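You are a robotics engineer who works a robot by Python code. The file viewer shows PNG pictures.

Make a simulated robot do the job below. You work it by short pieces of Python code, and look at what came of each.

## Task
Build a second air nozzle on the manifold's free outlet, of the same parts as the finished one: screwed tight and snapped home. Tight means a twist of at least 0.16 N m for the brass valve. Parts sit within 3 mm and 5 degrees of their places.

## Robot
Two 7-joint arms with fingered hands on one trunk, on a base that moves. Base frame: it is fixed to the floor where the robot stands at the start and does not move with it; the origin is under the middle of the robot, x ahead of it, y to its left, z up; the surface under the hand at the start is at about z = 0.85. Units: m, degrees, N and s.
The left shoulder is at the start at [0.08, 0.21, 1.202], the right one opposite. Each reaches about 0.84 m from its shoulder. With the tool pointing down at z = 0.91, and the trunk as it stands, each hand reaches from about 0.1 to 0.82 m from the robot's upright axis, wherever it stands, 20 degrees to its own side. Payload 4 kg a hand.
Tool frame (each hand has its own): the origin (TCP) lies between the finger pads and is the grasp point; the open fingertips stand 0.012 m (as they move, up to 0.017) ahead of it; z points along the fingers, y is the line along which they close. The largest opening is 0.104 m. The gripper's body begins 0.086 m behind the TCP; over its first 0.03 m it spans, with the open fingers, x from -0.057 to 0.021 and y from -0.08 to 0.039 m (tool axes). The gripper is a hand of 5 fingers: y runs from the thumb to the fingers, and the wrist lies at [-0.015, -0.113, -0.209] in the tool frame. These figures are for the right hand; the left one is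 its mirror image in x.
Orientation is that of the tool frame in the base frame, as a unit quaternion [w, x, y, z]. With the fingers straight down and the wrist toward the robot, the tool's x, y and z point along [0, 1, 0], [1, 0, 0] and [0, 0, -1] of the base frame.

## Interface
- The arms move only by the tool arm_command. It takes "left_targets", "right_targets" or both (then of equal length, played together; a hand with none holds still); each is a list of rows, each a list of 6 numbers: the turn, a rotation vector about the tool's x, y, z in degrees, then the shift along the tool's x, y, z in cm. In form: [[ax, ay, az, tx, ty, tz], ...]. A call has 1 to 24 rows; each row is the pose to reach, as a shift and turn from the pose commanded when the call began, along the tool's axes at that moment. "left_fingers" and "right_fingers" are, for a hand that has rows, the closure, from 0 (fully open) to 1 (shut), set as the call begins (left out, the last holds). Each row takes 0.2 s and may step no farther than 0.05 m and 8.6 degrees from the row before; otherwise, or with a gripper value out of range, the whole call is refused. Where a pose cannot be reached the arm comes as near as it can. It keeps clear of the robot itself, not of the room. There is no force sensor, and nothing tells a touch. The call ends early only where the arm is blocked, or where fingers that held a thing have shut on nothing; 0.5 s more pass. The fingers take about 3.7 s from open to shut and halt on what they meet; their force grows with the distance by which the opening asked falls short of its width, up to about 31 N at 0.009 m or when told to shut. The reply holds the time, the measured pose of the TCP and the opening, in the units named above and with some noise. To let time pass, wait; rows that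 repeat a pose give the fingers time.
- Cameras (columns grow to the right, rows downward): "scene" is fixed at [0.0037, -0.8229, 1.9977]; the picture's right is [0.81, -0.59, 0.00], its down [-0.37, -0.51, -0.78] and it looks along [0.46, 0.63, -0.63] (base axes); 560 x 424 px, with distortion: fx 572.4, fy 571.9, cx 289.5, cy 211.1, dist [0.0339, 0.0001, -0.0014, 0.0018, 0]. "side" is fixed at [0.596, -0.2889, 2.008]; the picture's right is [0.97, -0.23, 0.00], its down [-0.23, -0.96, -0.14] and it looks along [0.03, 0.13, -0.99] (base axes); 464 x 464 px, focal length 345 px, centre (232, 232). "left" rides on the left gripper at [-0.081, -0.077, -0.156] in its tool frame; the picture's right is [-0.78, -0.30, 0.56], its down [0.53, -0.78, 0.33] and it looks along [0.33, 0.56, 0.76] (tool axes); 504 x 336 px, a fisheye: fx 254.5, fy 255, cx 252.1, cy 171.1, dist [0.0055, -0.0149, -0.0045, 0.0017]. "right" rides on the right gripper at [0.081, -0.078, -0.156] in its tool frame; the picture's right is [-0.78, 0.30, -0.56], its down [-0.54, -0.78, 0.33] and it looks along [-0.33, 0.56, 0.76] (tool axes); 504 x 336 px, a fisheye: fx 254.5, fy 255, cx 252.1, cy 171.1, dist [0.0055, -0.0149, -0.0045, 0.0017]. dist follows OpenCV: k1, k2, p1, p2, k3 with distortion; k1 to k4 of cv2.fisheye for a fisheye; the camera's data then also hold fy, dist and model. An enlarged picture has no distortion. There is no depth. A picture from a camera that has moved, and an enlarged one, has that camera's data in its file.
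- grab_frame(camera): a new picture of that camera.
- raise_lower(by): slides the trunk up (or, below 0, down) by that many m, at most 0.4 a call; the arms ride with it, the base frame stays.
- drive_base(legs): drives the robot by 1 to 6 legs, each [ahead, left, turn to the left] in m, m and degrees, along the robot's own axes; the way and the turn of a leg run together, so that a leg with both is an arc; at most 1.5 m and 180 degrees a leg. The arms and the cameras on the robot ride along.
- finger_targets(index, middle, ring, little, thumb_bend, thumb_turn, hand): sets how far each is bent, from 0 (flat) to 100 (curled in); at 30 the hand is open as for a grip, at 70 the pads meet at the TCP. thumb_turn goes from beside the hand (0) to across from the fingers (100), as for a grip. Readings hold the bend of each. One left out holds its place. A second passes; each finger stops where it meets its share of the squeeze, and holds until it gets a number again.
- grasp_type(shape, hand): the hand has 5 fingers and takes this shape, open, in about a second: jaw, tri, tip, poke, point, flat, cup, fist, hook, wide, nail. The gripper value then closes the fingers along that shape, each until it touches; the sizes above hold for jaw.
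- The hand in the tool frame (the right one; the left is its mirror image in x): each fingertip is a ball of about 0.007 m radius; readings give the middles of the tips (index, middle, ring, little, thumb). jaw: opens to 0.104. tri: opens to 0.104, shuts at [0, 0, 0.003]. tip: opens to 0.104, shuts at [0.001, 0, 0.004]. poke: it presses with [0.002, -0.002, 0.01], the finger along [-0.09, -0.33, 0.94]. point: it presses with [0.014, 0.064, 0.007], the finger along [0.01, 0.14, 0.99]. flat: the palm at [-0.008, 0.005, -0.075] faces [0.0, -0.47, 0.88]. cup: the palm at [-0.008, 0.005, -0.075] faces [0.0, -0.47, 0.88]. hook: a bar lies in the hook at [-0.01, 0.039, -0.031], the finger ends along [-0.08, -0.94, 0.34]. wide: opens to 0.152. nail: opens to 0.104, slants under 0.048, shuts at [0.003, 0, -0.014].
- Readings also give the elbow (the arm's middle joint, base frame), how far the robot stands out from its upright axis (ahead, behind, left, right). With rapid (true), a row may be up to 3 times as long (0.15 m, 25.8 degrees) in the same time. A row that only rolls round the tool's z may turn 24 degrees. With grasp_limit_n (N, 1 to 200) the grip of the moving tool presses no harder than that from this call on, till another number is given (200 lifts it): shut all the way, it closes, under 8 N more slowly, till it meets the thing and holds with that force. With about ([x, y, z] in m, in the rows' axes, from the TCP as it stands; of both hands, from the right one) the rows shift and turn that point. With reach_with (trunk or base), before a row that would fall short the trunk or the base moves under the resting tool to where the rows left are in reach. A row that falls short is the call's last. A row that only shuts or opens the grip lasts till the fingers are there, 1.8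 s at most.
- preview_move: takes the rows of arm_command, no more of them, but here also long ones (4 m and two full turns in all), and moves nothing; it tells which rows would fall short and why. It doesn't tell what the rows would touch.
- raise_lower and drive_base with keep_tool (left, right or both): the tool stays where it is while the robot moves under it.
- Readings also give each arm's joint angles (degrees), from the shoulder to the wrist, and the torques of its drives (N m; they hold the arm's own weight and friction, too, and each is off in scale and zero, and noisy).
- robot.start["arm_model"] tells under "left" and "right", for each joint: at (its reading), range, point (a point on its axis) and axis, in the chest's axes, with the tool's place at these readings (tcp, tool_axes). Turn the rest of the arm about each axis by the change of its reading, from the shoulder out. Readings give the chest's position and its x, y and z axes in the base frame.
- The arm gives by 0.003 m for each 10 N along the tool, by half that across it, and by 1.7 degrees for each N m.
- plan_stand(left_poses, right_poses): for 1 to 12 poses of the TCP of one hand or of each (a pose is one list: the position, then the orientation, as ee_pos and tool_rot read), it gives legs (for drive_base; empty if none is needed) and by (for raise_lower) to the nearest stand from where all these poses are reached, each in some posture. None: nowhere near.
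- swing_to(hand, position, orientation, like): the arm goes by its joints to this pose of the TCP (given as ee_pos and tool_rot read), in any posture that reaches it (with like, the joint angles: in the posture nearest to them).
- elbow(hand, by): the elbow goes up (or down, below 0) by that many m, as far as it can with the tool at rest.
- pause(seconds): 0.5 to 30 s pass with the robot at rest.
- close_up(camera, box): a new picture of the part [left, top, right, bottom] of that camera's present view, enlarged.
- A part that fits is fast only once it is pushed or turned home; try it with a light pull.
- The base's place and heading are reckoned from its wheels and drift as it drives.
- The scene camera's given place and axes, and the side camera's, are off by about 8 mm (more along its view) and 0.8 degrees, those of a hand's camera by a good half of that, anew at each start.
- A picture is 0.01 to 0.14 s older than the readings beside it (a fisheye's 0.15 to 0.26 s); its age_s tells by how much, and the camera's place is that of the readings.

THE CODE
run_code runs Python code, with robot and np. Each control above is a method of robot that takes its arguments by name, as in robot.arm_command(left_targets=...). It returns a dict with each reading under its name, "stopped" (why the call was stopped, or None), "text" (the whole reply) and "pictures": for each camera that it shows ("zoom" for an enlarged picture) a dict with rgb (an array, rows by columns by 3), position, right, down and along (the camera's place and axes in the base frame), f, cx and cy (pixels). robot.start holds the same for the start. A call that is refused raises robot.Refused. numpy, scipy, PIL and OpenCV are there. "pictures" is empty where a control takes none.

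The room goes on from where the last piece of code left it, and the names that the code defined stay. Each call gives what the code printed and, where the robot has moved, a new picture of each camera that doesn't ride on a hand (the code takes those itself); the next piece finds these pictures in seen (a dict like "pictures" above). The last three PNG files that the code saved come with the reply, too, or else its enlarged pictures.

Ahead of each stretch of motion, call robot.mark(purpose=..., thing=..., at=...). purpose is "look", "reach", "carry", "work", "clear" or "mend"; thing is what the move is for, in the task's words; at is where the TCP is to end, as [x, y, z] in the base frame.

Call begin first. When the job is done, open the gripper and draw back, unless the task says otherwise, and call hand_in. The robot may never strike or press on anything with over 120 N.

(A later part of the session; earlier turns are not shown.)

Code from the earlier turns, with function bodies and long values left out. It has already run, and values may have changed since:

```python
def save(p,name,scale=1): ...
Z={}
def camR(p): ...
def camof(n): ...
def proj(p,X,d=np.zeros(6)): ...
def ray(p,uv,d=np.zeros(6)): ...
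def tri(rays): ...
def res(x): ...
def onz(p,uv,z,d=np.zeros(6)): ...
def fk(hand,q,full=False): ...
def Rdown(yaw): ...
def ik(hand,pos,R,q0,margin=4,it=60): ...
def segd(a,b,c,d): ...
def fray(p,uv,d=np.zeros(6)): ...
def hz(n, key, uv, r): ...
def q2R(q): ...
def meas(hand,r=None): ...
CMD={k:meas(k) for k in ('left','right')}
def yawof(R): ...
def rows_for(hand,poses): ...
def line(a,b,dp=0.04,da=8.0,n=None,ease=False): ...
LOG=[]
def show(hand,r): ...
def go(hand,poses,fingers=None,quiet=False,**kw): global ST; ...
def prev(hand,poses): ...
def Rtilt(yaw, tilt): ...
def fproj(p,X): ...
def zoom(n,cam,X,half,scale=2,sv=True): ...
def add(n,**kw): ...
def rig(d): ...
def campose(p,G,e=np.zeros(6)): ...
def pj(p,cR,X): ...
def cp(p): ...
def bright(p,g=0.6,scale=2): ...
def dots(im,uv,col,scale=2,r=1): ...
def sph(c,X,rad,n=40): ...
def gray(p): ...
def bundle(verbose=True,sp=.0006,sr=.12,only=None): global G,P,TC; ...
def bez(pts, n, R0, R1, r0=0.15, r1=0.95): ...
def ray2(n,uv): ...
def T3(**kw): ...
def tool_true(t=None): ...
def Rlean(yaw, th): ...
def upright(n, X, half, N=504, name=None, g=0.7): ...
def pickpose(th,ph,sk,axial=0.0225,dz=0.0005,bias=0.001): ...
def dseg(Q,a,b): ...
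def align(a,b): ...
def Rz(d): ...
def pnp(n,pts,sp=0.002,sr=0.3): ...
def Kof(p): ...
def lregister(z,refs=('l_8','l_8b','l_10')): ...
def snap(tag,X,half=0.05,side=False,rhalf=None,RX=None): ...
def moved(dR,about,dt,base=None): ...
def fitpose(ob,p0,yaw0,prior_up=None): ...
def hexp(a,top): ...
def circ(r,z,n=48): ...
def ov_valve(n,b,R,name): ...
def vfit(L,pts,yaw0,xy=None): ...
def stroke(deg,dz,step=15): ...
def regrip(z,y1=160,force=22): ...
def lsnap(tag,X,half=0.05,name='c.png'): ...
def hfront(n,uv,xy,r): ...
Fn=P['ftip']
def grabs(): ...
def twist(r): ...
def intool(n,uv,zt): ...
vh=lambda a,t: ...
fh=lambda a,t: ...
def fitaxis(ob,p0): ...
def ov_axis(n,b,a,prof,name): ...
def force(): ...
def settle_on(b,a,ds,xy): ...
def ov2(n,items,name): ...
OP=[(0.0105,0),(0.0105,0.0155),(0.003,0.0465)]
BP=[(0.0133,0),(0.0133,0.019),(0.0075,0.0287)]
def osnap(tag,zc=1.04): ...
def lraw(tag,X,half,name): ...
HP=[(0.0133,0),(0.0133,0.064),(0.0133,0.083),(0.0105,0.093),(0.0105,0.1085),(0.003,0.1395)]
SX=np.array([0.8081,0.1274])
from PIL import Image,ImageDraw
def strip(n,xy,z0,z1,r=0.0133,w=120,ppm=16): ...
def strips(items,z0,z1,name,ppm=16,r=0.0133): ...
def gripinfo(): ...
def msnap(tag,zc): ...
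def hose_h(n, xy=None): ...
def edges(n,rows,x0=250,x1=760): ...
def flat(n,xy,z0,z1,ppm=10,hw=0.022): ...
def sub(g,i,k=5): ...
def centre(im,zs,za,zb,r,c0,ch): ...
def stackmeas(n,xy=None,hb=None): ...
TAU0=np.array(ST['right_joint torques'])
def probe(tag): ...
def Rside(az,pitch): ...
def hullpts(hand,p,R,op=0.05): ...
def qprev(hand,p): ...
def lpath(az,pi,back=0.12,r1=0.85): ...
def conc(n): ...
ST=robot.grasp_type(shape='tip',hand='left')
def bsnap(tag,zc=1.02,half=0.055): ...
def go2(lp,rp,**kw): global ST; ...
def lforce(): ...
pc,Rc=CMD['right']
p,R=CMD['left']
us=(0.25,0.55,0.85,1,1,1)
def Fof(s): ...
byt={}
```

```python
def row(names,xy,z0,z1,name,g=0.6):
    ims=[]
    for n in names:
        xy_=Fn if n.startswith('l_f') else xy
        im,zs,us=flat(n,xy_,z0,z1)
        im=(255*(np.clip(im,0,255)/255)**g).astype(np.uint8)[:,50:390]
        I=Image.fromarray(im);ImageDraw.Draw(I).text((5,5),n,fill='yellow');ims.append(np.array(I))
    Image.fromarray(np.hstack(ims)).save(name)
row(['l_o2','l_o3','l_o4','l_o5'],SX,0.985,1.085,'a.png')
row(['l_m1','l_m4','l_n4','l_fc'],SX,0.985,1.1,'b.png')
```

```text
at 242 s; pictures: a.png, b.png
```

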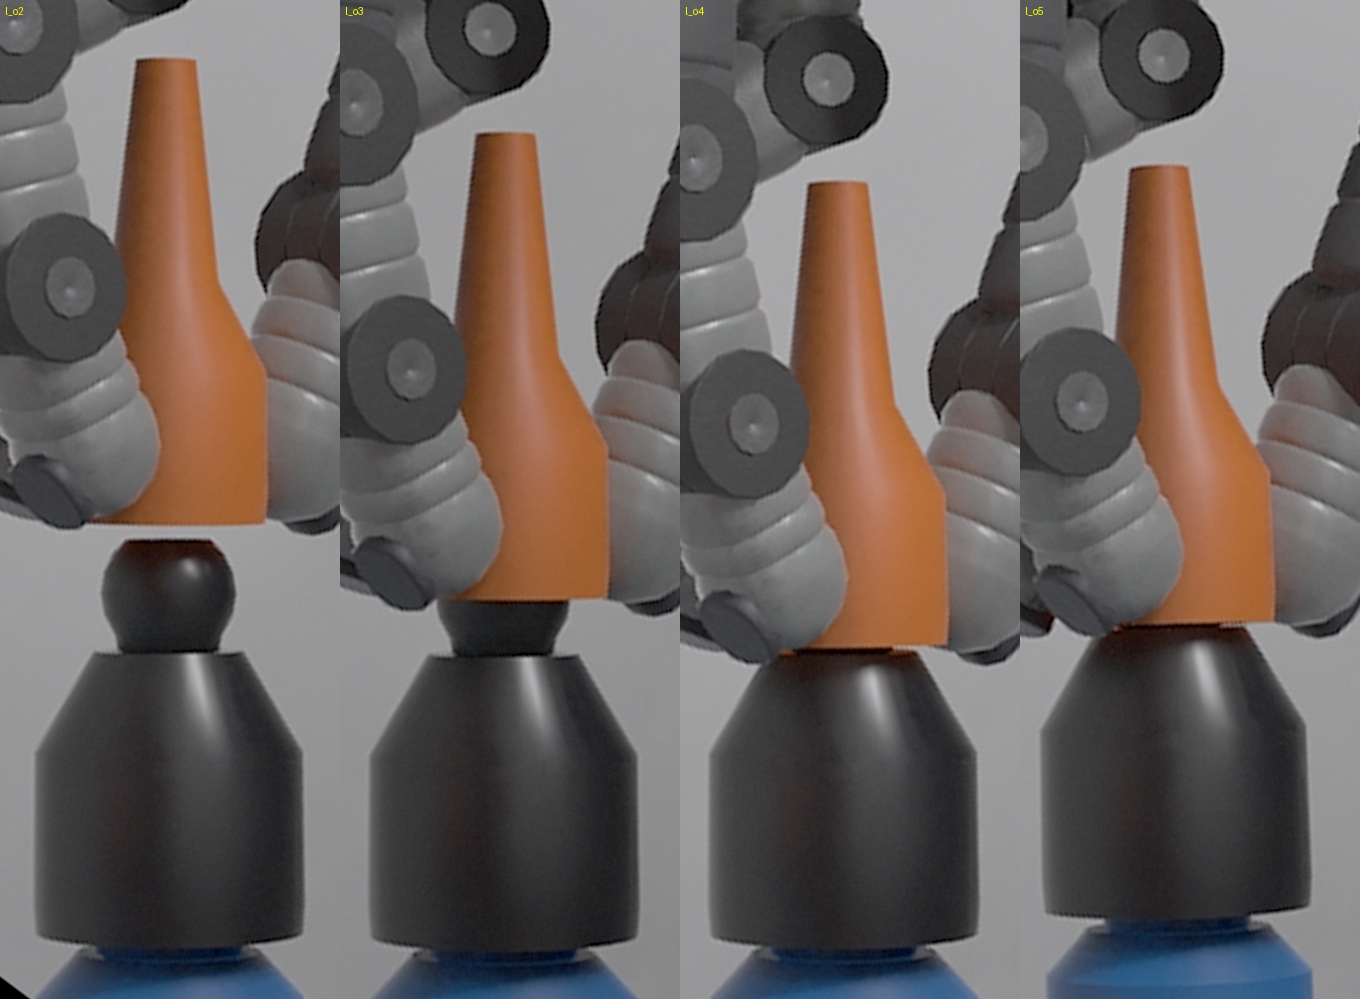

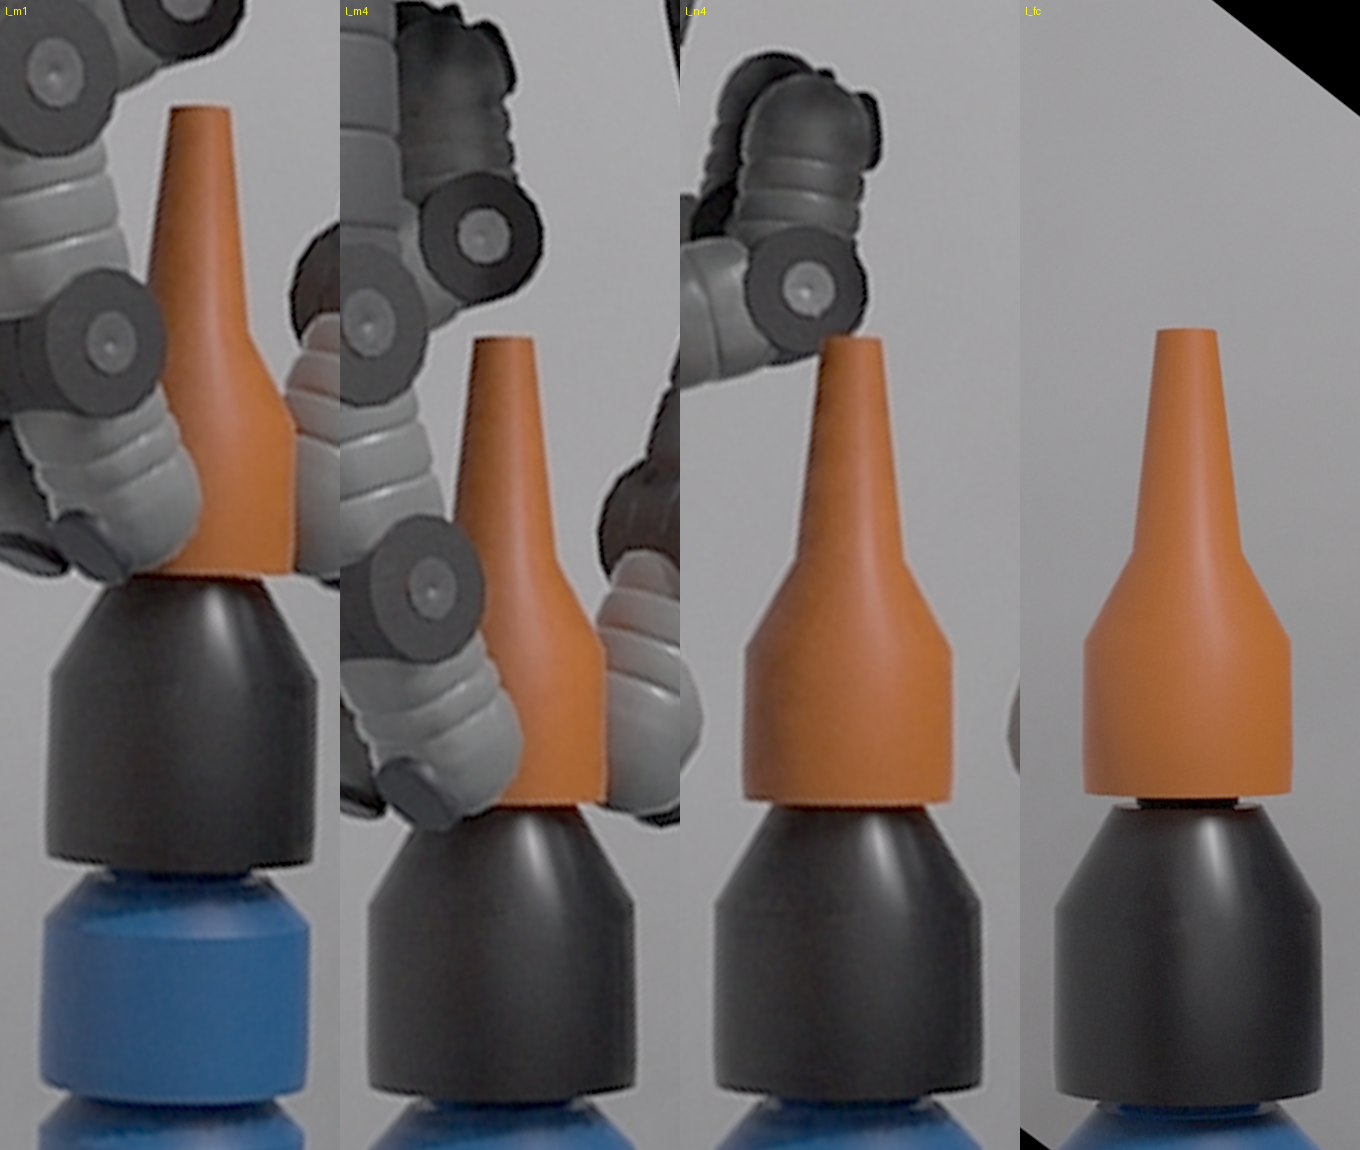

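```python
print([(n,z['t'],np.round(z['rcmd'][0],4),np.round(z['rtool'][0],4)) for n,z in Z.items() if z.get('t',0)>224 and not n.endswith('u')])
names=[n for n,z in Z.items() if z.get('t',0)>237 and n.startswith('l_') and n.endswith('u')]
print(names)
ims=[]
for n in names:
    I=bright(Z[n],0.6,3).crop((520,30,1000,1230));ImageDraw.Draw(I).text((5,5),n,fill='yellow');ims.append(np.array(I))
Image.fromarray(np.hstack(ims[:4])).save('a.png')
```

```text
[('l_q6', 226.8, array([0.8055, 0.1276, 1.0341]), array([0.8047, 0.1285, 1.0342])), ('l_q6v', 226.8, array([0.8055, 0.1276, 1.0341]), array([0.8047, 0.1285, 1.0342])), ('l_q6t', 226.8, array([0.8055, 0.1276, 1.0341]), array([0.8047, 0.1285, 1.0342])), ('r_q6z', 226.8, array([0.8055, 0.1276, 1.0341]), array([0.8047, 0.1285, 1.0342])), ('l_s1', 233.8, array([0.8055, 0.1276, 1.0341]), array([0.8045, 0.1281, 1.0339])), ('r_s1', 233.8, array([0.8055, 0.1276, 1.0341]), array([0.8045, 0.1281, 1.0339])), ('l_s2', 235.3, array([0.8055, 0.1276, 1.0341]), array([0.8046, 0.1281, 1.0339])), ('r_s2', 235.3, array([0.8055, 0.1276, 1.0341]), array([0.8046, 0.1281, 1.0339])), ('l_s3', 238.0, array([0.8055, 0.1276, 1.0341]), array([0.8046, 0.1281, 1.0339])), ('r_s3', 238.0, array([0.8055, 0.1276, 1.0341]), array([0.8046, 0.1281, 1.0339])), ('l_s4', 239.9, array([0.8055, 0.1276, 1.0396]), array([0.8064, 0.1249, 1.0368])), ('r_s4', 239.9, array([0.8055, 0.1276, 1.0396]), array([0.8064, 0.1249, 1.0368])), ('l_s5', 241.0, array([0.8055, 0.1276, 1.0421]), array([0.8058, 0.1239, 1.0386])), ('r_s5', 241.0, array([0.8055, 0.1276, 1.0421]), array([0.8058, 0.1239, 1.0386])), ('l_s5z', 241.0, array([0.8055, 0.1276, 1.0421]), array([0.8058, 0.1239, 1.0386])), ('sc_s5', 241.0, array([0.8055, 0.1276, 1.0421]), array([0.8058, 0.1239, 1.0386])), ('l_s5w',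 241.0, array([0.8055, 0.1276, 1.0421]), array([0.8058, 0.1239, 1.0386])), ('l_s6', 242.3, array([0.8055, 0.1276, 1.0379]), array([0.8084, 0.1262, 1.0373])), ('r_s6', 242.3, array([0.8055, 0.1276, 1.0379]), array([0.8084, 0.1262, 1.0373])), ('l_s6z', 242.3, array([0.8055, 0.1276, 1.0379]), array([0.8084, 0.1262, 1.0373])), ('l_t0', 242.3, array([0.8055, 0.1276, 1.0379]), array([0.8084, 0.1262, 1.0373])), ('r_t0', 242.3, array([0.8055, 0.1276, 1.0379]), array([0.8084, 0.1262, 1.0373]))]
['l_s3u', 'l_s4u', 'l_s5u', 'l_s5zu', 'l_s5wu', 'l_s6u', 'l_s6zu', 'l_t0u']
at 242 s; pictures: a.png
```

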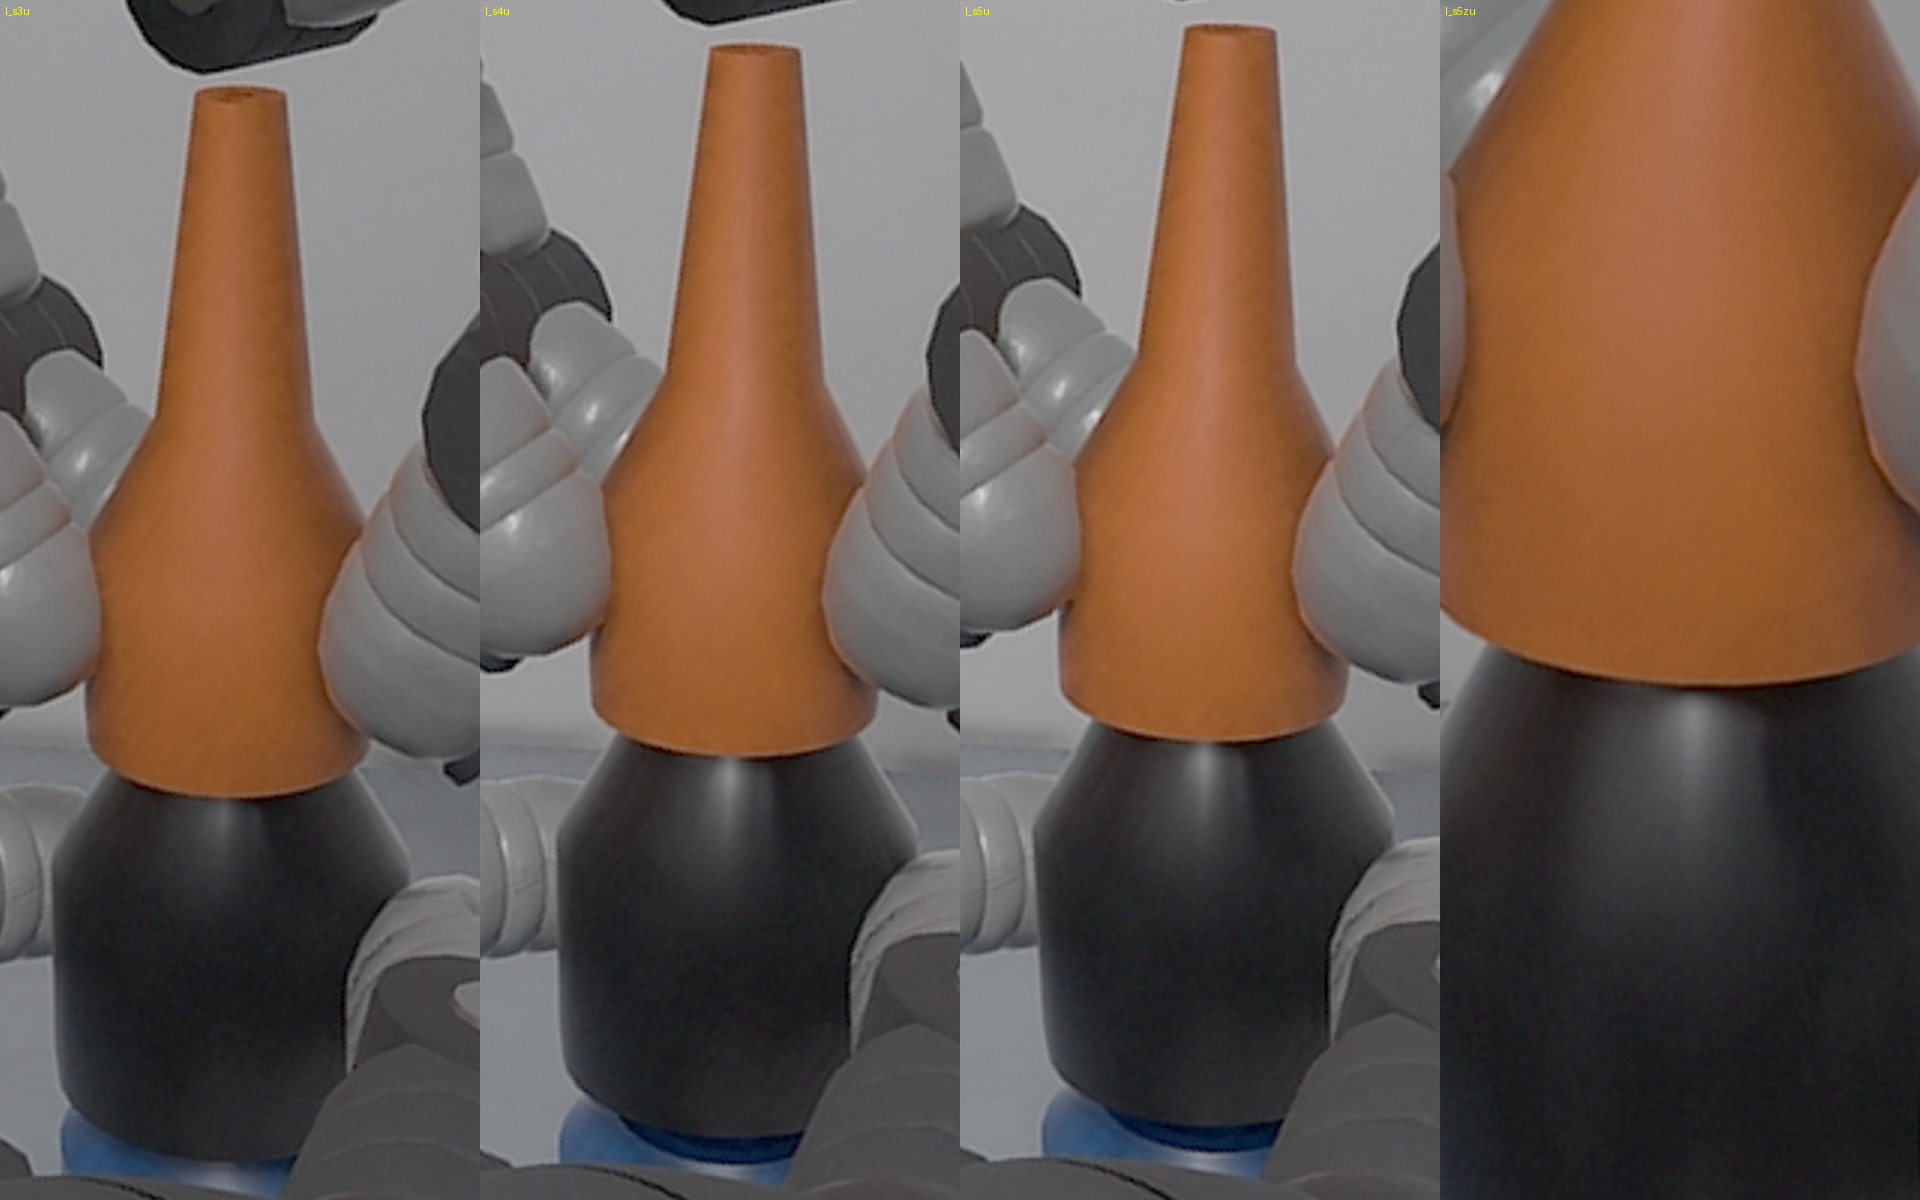

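```python
for h,c,s in LOG:
    if s['t']>137 and h=='right':
        f3=np.array(s['right_fingertips'])[[0,1,4]];f=f3[:,:2];A=2*(f[1:]-f[0]);cc=np.linalg.solve(A,(f[1:]**2).sum(1)-(f[0]**2).sum())
        print(s['t'],'cz',round(c[0][2],4),'mz',s['right_ee_pos'][2],'op',s['right_opening'],'d %.1f'%(np.linalg.norm(f[0]-cc)*1000),'c',(cc*1000).round(1),'tipz',(s['right_ee_pos'][2]-f3[:,2]).round(4),'Fz %.1f'%Fof(s)[2],byt.get(s['t'],[''])[0])
ims=[np.array(bright(Z[n],0.6,1)) for n in ['r_o1z','r_o2c','r_m4z','r_q5z']]
print([i.shape for i in ims])
h=min(i.shape[0] for i in ims)
Image.fromarray(np.hstack([i[:h] for i in ims])).save('a.png')
row(['l_m7t','l_n4t','l_n7t','l_q5t'],SX,1.0,1.075,'b.png')
row(['l_q6t','l_p2t','l_o5t','l_fc'],SX,1.0,1.075,'c.png')
```

```text
137.6 cz 0.9105 mz 0.9116 op 0.0476 d 32.1 c [-0.7 -0.3] tipz [0.9077 0.9072 0.9076] Fz 2.7 r_40
139.5 cz 0.9105 mz 0.9113 op 0.0209 d 18.0 c [-0.8  0.5] tipz [0.9084 0.9082 0.9089] Fz 3.1 r_41
143.7 cz 1.0073 mz 1.0068 op 0.0167 d 17.9 c [ 0.9 -0.7] tipz [1.0033 1.0029 1.004 ] Fz 1.9 r_42
146.2 cz 0.9852 mz 0.9851 op 0.017 d 17.5 c [ 0.  -0.3] tipz [0.9806 0.9823 0.9825] Fz 0.9 r_43
147.6 cz 0.9752 mz 0.9803 op 0.0171 d 17.9 c [-0.6 -0.5] tipz [0.9758 0.9769 0.9782] Fz -9.1 r_44
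148.7 cz 0.9837 mz 0.9811 op 0.017 d 18.1 c [ 0.1 -0.3] tipz [0.9773 0.9777 0.979 ] Fz 4.9 l_45
150.0 cz 0.9817 mz 0.9805 op 0.0447 d 31.1 c [0.6 0.4] tipz [0.9766 0.9766 0.9764] Fz 1.3 
155.4 cz 0.8738 mz 0.8728 op 0.0452 d 30.2 c [-0.3 -0.4] tipz [0.8685 0.8693 0.8687] Fz 4.4 r_50
157.7 cz 0.8738 mz 0.8738 op 0.0177 d 17.6 c [ 1.9 -0.5] tipz [0.8703 0.8708 0.871 ] Fz 3.1 r_51
162.3 cz 1.034 mz 1.0324 op 0.0158 d 17.8 c [ 2.5 -0.3] tipz [1.0287 1.0294 1.0296] Fz 0.5 r_52
164.0 cz 1.0125 mz 1.0127 op 0.0156 d 17.8 c [ 3.5 -0.8] tipz [1.009  1.0091 1.0107] Fz 0.5 r_53
165.5 cz 1.0 mz 1.0055 op 0.0161 d 17.3 c [ 1.6 -1.9] tipz [1.0017 1.0024 1.0025] Fz -14.7 r_54
166.6 cz 1.0092 mz 1.0068 op 0.0159 d 17.3 c [ 1.5 -1.1] tipz [1.0029 1.0027 1.004 ] Fz 6.9 l_55
167.9 cz 1.0067 mz 1.0063 op 0.0392 d 28.3 c [0.2 0.3] tipz [1.0025 1.0017 1.0032] Fz 0.7 
172.9 cz 0.8722 mz 0.8712 op 0.0397 d 28.1 c [0.2 0.4] tipz [0.8674 0.8666 0.8679] Fz 1.7 l_60s
175.2 cz 0.8692 mz 0.8709 op 0.0094 d 14.8 c [-0.3  0. ] tipz [0.866  0.8679 0.8677] Fz -2.2 r_61
180.3 cz 1.056 mz 1.057 op 0.0086 d 14.2 c [ 0.4 -0.6] tipz [1.0525 1.0531 1.0538] Fz 1.3 r_o1
181.4 cz 1.0442 mz 1.0447 op 0.0086 d 14.4 c [-0.4 -0.2] tipz [1.0402 1.0415 1.0419] Fz 0.5 r_o2
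182.9 cz 1.0332 mz 1.0361 op 0.0085 d 14.4 c [-0.4 -0.2] tipz [1.0316 1.0329 1.0333] Fz -8.1 r_o3
184.1 cz 1.0272 mz 1.0312 op 0.0084 d 14.6 c [-0.4 -0.9] tipz [1.0274 1.0292 1.0282] Fz -8.9 r_o4
185.5 cz 1.0352 mz 1.0342 op 0.008 d 14.2 c [ 0.5 -1.3] tipz [1.0306 1.03   1.0306] Fz 0.1 r_o5
187.9 cz 1.056 mz 1.0548 op 0.0086 d 14.7 c [ 0.  -2.2] tipz [1.0501 1.0506 1.0518] Fz 0.8 r_m1
189.2 cz 1.0492 mz 1.0484 op 0.0079 d 14.3 c [ 0.1 -1.7] tipz [1.0448 1.0448 1.0452] Fz -0.3 r_m2
191.2 cz 1.0352 mz 1.0358 op 0.0079 d 14.3 c [-0.1 -1.7] tipz [1.032  1.0322 1.0326] Fz 0.3 r_m3
192.8 cz 1.0254 mz 1.0301 op 0.0079 d 14.6 c [-0.2 -2.1] tipz [1.0263 1.0265 1.027 ] Fz -12.0 r_m4
194.1 cz 1.0332 mz 1.0318 op 0.0079 d 14.6 c [-0.2 -2.1] tipz [1.028  1.0282 1.0287] Fz 1.1 l_m5
195.6 cz 1.0357 mz 1.036 op 0.0087 d 15.3 c [-0.4 -1.4] tipz [1.0319 1.0329 1.0329] Fz 1.3 l_m6
196.4 cz 1.0315 mz 1.0319 op 0.008 d 15.0 c [-0.9 -1.4] tipz [1.0282 1.0288 1.0284] Fz -1.3 
197.9 cz 1.0315 mz 1.0306 op 0.0384 d 28.7 c [0.3 0.2] tipz [1.0263 1.0264 1.0279] Fz 1.2 l_m7
199.8 cz 1.0358 mz 1.0362 op 0.0105 d 14.8 c [-0.6  0.7] tipz [1.0316 1.0322 1.0338] Fz 0.9 l_m8
202.0 cz 1.0858 mz 1.0873 op 0.0104 d 15.0 c [-0.3  0.8] tipz [1.0818 1.0838 1.0849] Fz 1.4 l_m9
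203.5 cz 1.0503 mz 1.0504 op 0.0105 d 15.5 c [-1.1  0.8] tipz [1.0449 1.0473 1.0475] Fz 1.3 l_n1
205.4 cz 1.0339 mz 1.035 op 0.0102 d 15.3 c [-1.3  1. ] tipz [1.0313 1.0312 1.0319] Fz -0.1 l_n2
206.6 cz 1.0254 mz 1.0311 op 0.0108 d 14.9 c [-0.4  0.6] tipz [1.0274 1.0278 1.028 ] Fz -13.2 l_n3
208.1 cz 1.0324 mz 1.0317 op 0.0386 d 28.0 c [0.  0.7] tipz [1.0282 1.0278 1.028 ] Fz 1.5 l_n4
210.2 cz 1.0392 mz 1.0391 op 0.014 d 17.0 c [1.3 0.5] tipz [1.0353 1.035  1.0368] Fz 2.0 l_n5
211.1 cz 1.0422 mz 1.0416 op 0.0137 d 17.0 c [1.3 0.5] tipz [1.0378 1.0375 1.0393] Fz 2.7 l_n6
211.8 cz 1.0447 mz 1.043 op 0.0137 d 15.0 c [-0.5  0.4] tipz [1.0398 1.0398 1.0401] Fz 2.2 l_n7
213.5 cz 1.0368 mz 1.0366 op 0.0234 d 19.6 c [-0.2  0.5] tipz [1.0331 1.0324 1.034 ] Fz 0.3 
215.6 cz 1.0368 mz 1.0367 op 0.0141 d 16.0 c [-0.9  1. ] tipz [1.0335 1.0336 1.0336] Fz 0.7 l_p1
217.0 cz 1.0398 mz 1.0381 op 0.0144 d 15.6 c [0.1 0.7] tipz [1.0349 1.0341 1.035 ] Fz -0.2 l_p2
218.5 cz 1.0638 mz 1.0632 op 0.0144 d 15.5 c [-0.3  0.6] tipz [1.0601 1.0592 1.0601] Fz 0.6 l_q1
219.8 cz 1.0523 mz 1.0516 op 0.0143 d 15.4 c [-0.1  1.7] tipz [1.0469 1.0488 1.0486] Fz 0.0 l_q2
221.8 cz 1.0343 mz 1.0363 op 0.0143 d 15.5 c [-0.1  1.5] tipz [1.0316 1.0335 1.0332] Fz -3.1 l_q3
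222.7 cz 1.0318 mz 1.0355 op 0.0144 d 15.5 c [-0.1  1.5] tipz [1.0308 1.0327 1.0324] Fz -6.5 l_q4
223.6 cz 1.0293 mz 1.0337 op 0.0146 d 15.5 c [-0.2  1.4] tipz [1.03   1.0309 1.0306] Fz -8.8 l_q5
224.4 cz 1.0341 mz 1.0342 op 0.0149 d 15.5 c [-0.2  1.4] tipz [1.0305 1.0314 1.0311] Fz -0.9 
238.7 cz 1.0346 mz 1.0345 op 0.0163 d 16.1 c [0.1 0.9] tipz [1.031  1.0319 1.0318] Fz -1.2 
[(504, 504, 3), (504, 504, 3), (504, 504, 3), (504, 504, 3)]
at 242 s; pictures: b.png, c.png
```

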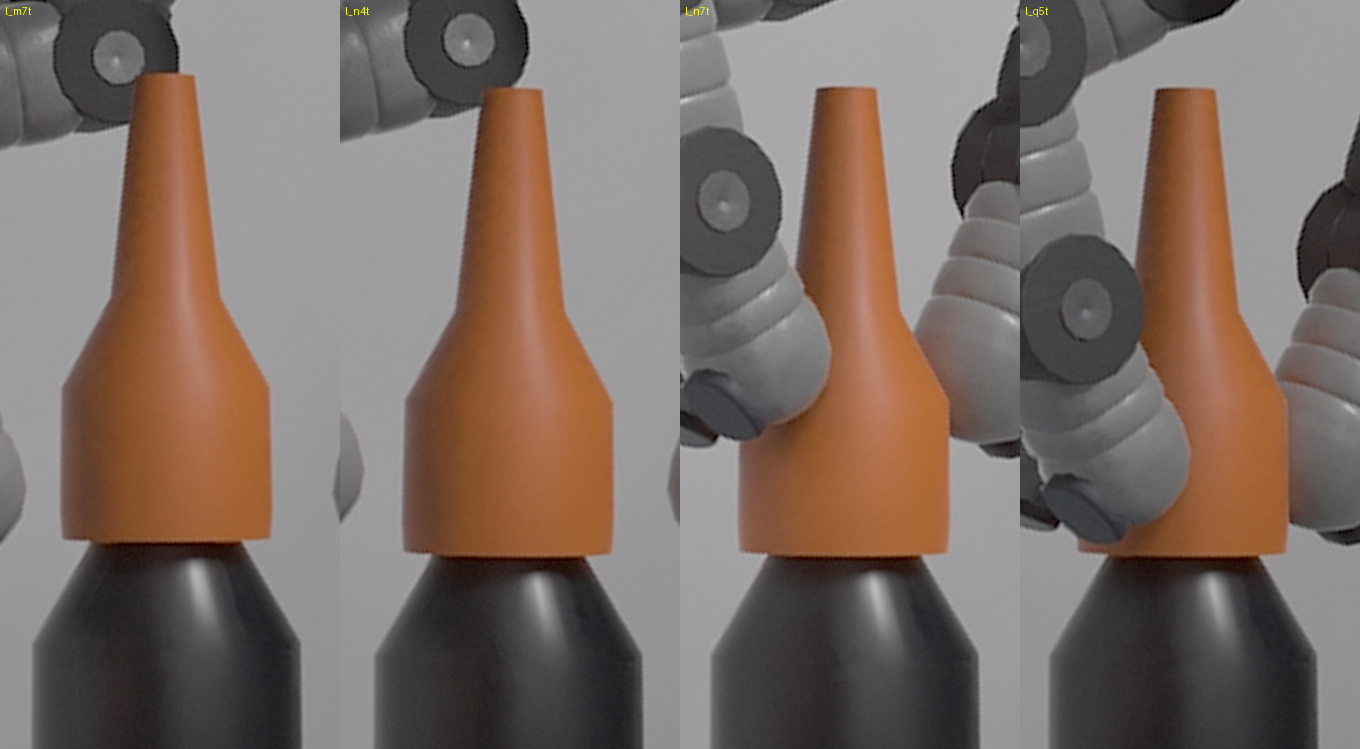

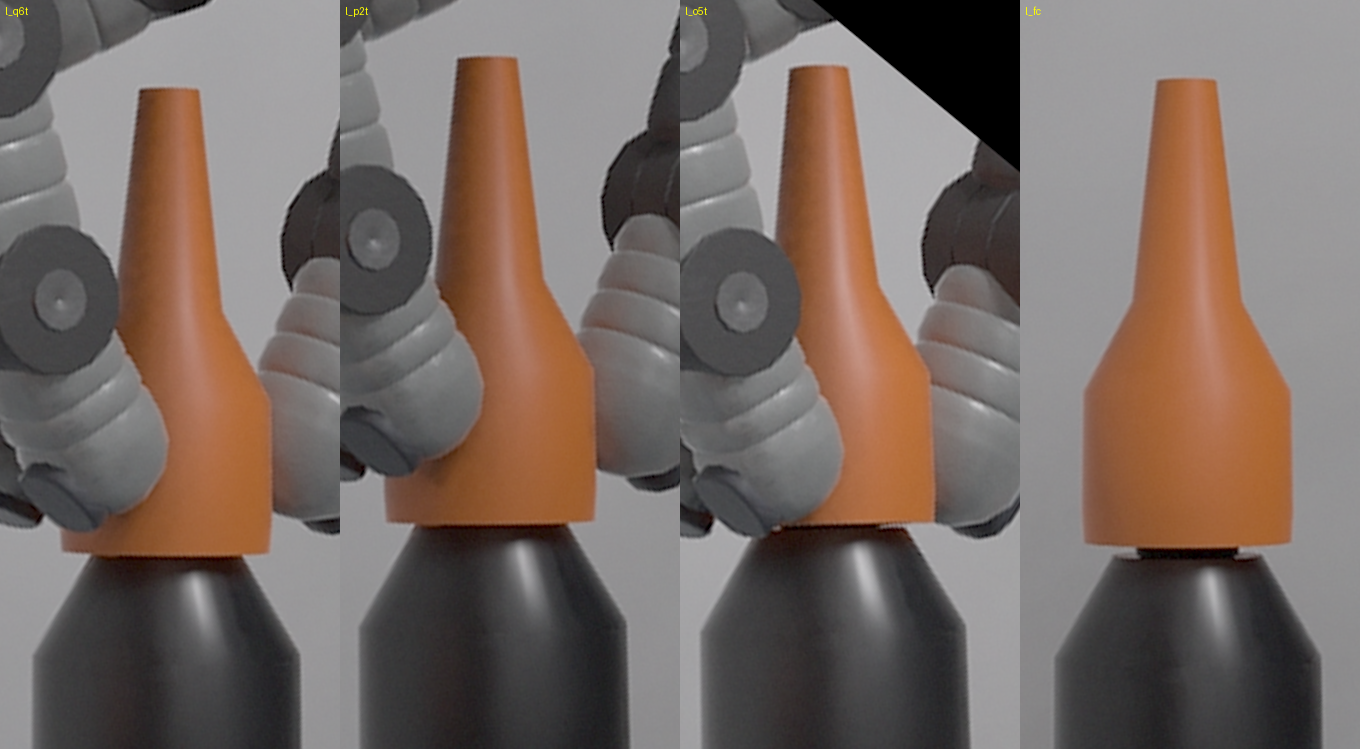

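```python
pl,Rl=CMD['left'];pr,Rr=CMD['right']
ups=[0.002,0.007,0.013,0.018,0.020,0.020]
LP=[(pl+[0,0,u],Rl) for u in ups];RP=[(pr+[0,0,u],Rr) for u in ups]
r=robot.preview_move(left_targets=rows_for('left',LP),right_targets=rows_for('right',RP));print(r['text'])
z=zoom('sc_t0','scene',np.r_[SX,0.985],0.11,sv=False);bright(z,0.7).save('a.png')
```

```text
every row is in reach
left fingertips at the last pose, as now bent (base frame): [[0.818, 0.139, 1.027], [0.76, 0.169, 1.025], [0.752, 0.174, 1.008], [0.747, 0.176, 0.997], [0.794, 0.114, 1.027]]
right fingertips at the last pose, as now bent (base frame): [[0.808, 0.143, 1.055], [0.822, 0.131, 1.055], [0.819, 0.105, 1.123], [0.827, 0.096, 1.128], [0.796, 0.118, 1.055]]
sc_t0 [281, 173, 360, 252] 3041.8 115.5 202.3 [ 0.0037 -0.8229  1.9977]
at 242 s; pictures: scene, side, a.png
```

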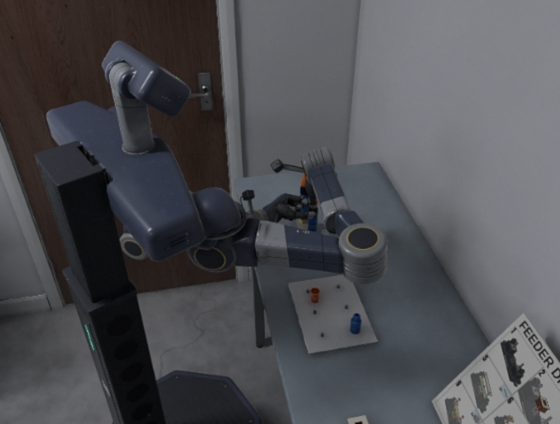

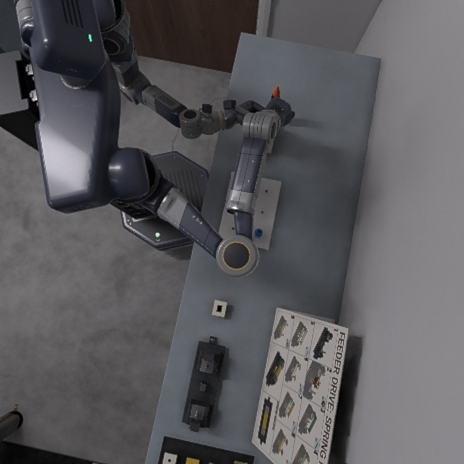

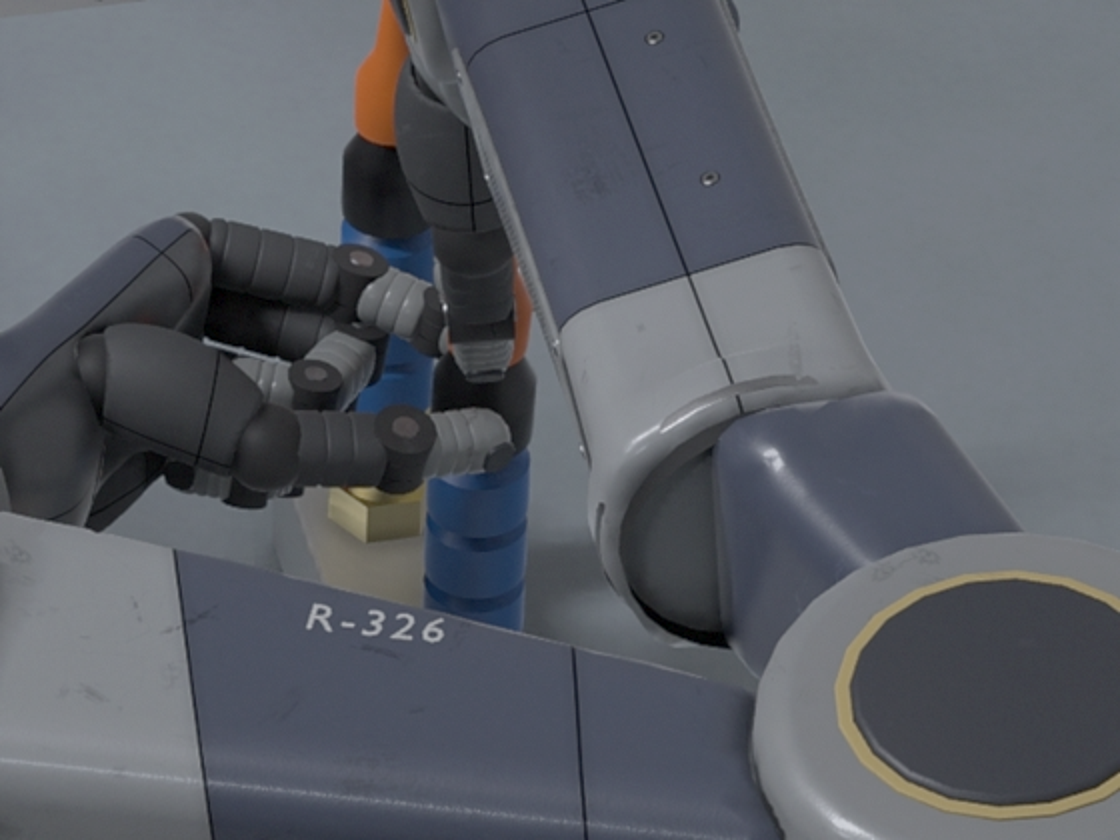

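```python
robot.mark(purpose='mend',thing='black adapter freed by the test pull: lift it clear',at=[float(v) for v in RP[-1][0]])
go2(LP,RP)
bsnap('t1',1.04);force();lforce();gripinfo()
z=zoom('sc_t1','scene',np.r_[SX,0.985],0.11,sv=False);bright(z,0.7).save('c.png')
```

```text
t=243.7 left pos [0.8064 0.1314 1.0252] err_mm [-0.4  1.  -1. ] rot_err [0.   0.07 0.36] yaw 48.4 open 0.0206 stopped None
   q [-14.4, 2.2, -41.2, 110.3, 113.1, 57.0, -33.6] tau [-2.33, 4.03, -0.45, 6.6, -0.8, -0.83, -0.25] chest z 1.2027
t=243.7 right pos [0.806  0.1276 1.0578] err_mm [ 0.5  0.  -0.1] rot_err [-0.01 -0.2  -0.08] yaw 44.9 open 0.0163 stopped None
   q [45.3, 97.3, -81.8, 108.8, 85.5, -58.6, 23.1] tau [-1.08, 9.16, 6.24, -0.49, -0.27, 1.45, -0.04] chest z 1.2027
force by hand [0.2 0.9 1.6]
force by left [ 0.5 -3.   0.3]
centre [0.1 1.5] d 15.6 [67.0, 66.0, 100.0, 100.0, 64.0, 100.0]
sc_t1 [281, 173, 360, 252] 3041.8 115.5 202.3 [ 0.0037 -0.8229  1.9977]
at 244 s; pictures: scene, side, a.png, b.png, c.png
```

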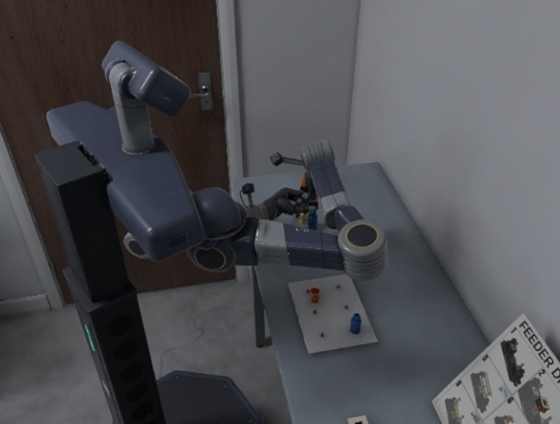

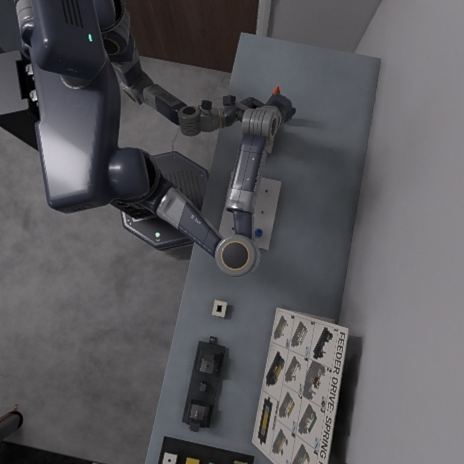

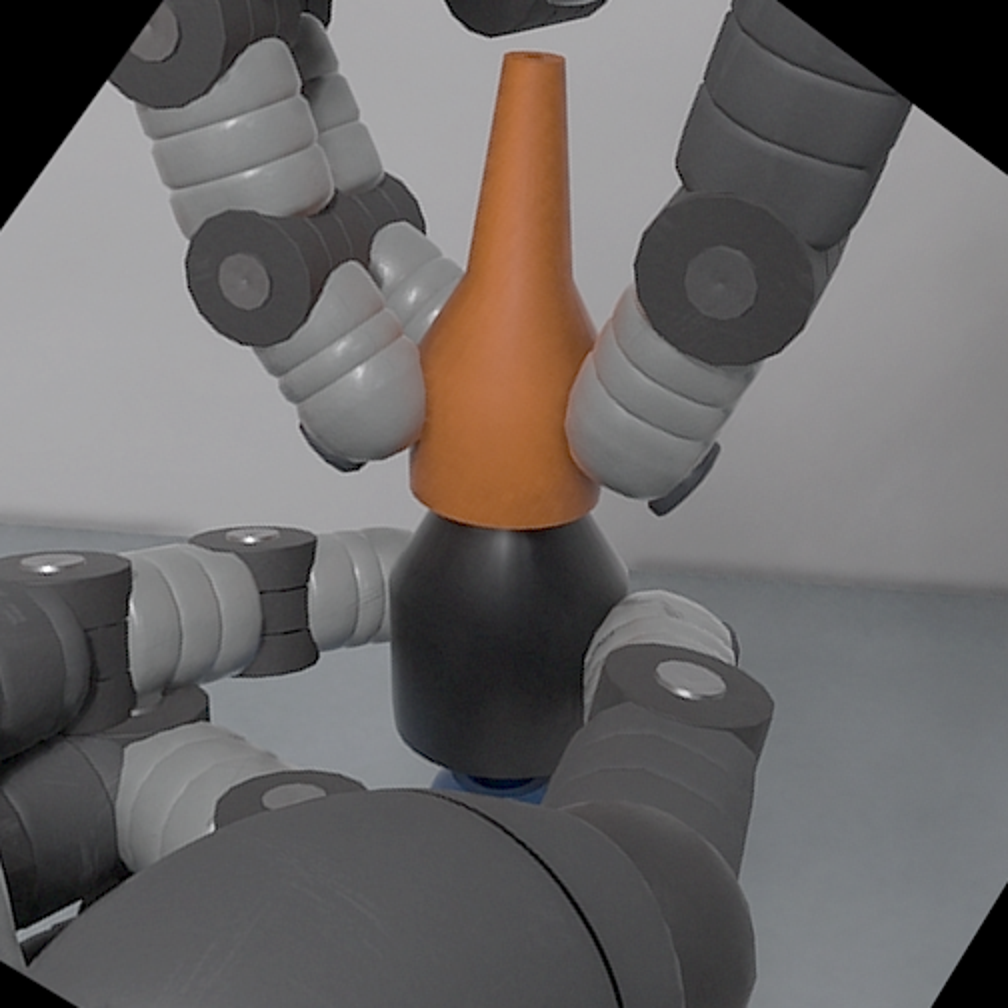

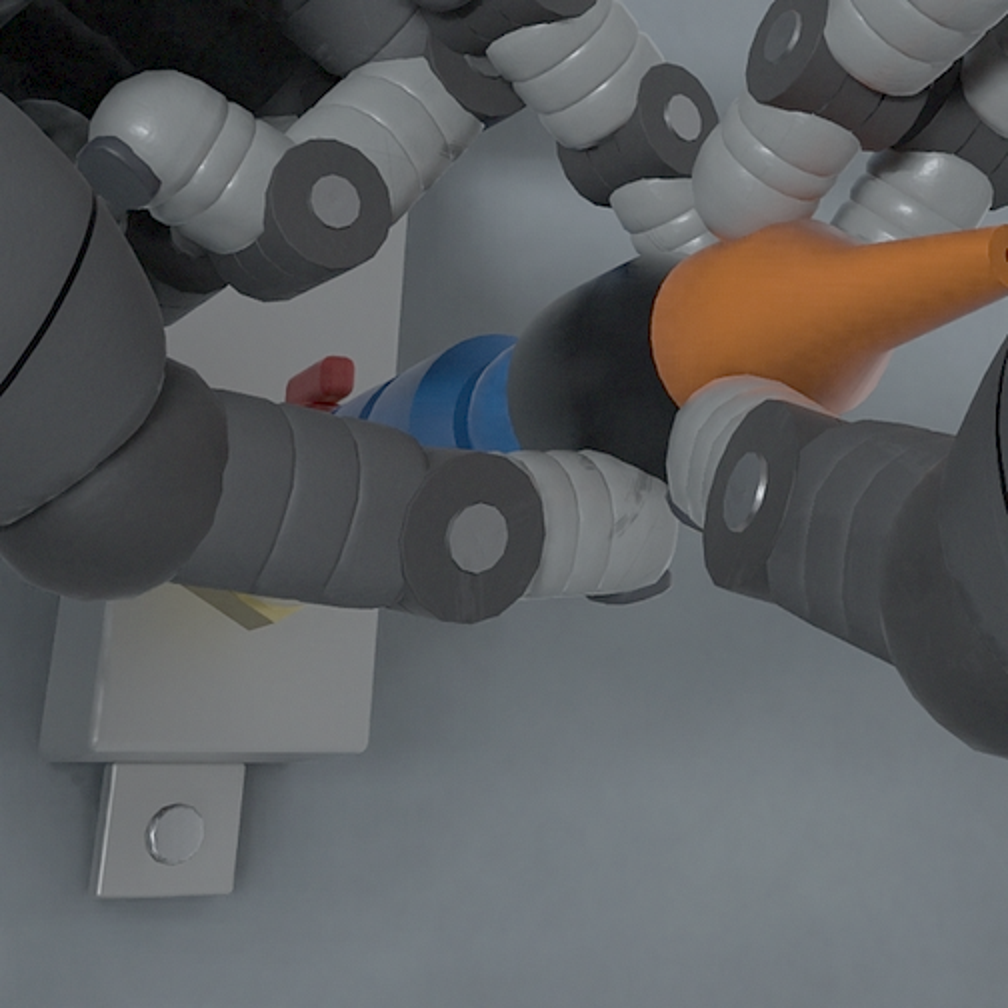

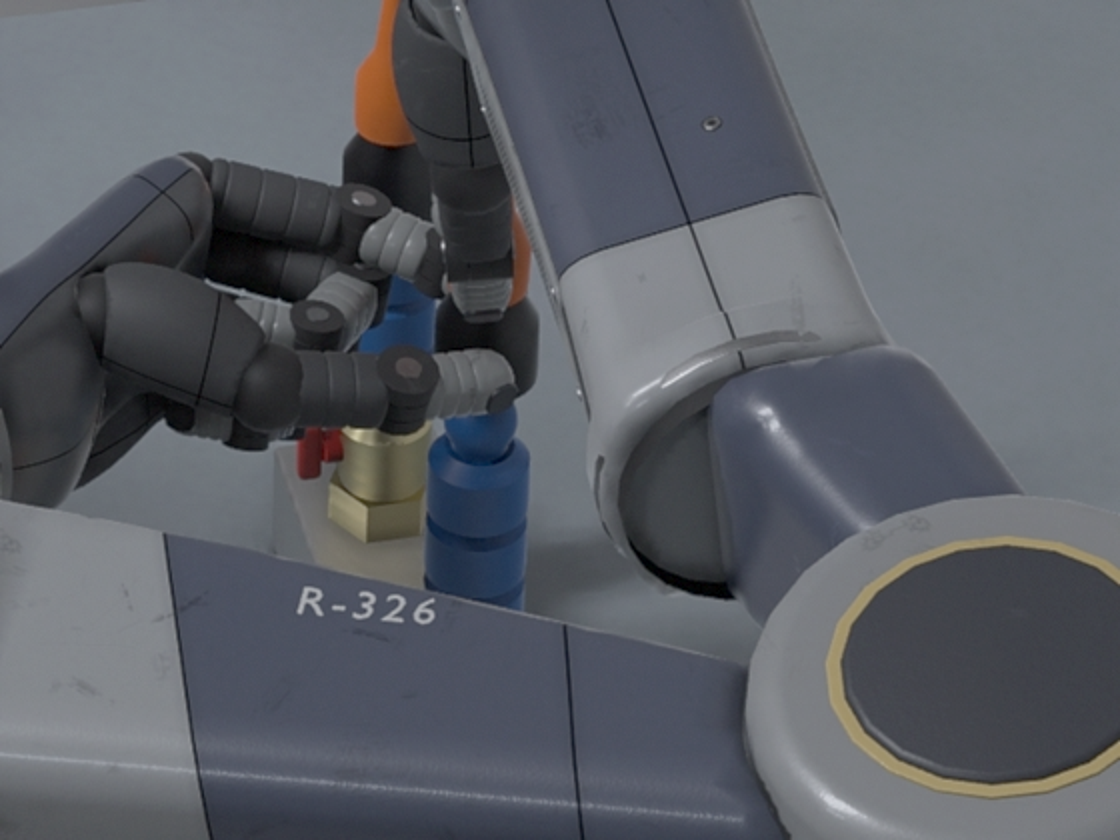

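```python
TAUL_up=np.array(ST['left_joint torques'])
pr,Rr=CMD['right']
robot.mark(purpose='mend',thing='orange tip that slid in the test pull: lift it clear',at=[float(v) for v in pr+[0,0,0.02]])
go('right',[(pr+[0,0,u],Rr) for u in (0.001,0.004,0.007,0.008)],fingers=1.0,grasp_limit_n=15)
bsnap('t2',1.04);force();lforce();gripinfo();print(ST['right_fingertips'],ST['left_ee_pos'])
```

```text
t=244.8 right pos [0.8065 0.1261 1.0627] err_mm [ 1.  -1.5 -3.2] rot_err [-0.11 -0.16 -0.03] yaw 45.0 open 0.0132 stopped None
   q [45.4, 99.0, -81.3, 108.3, 87.6, -58.7, 22.6] tau [-0.95, 10.62, 8.27, -1.56, -0.38, 2.29, 0.0] chest z 1.2017
force by hand [0.6 0.9 7.9]
force by left [ 2.3 -3.  -6.5]
centre [-1.3  0.6] d 15.6 [66.0, 65.0, 100.0, 100.0, 65.0, 100.0]
[[0.0074, 0.0135, 0.0023], [-0.0096, 0.0137, 0.0039], [-0.0251, -0.004, -0.066], [-0.0376, -0.0057, -0.0712], [-0.0013, -0.015, 0.0025]] [0.8061, 0.1306, 1.0291]
at 245 s; pictures: scene, side, a.png, b.png
```

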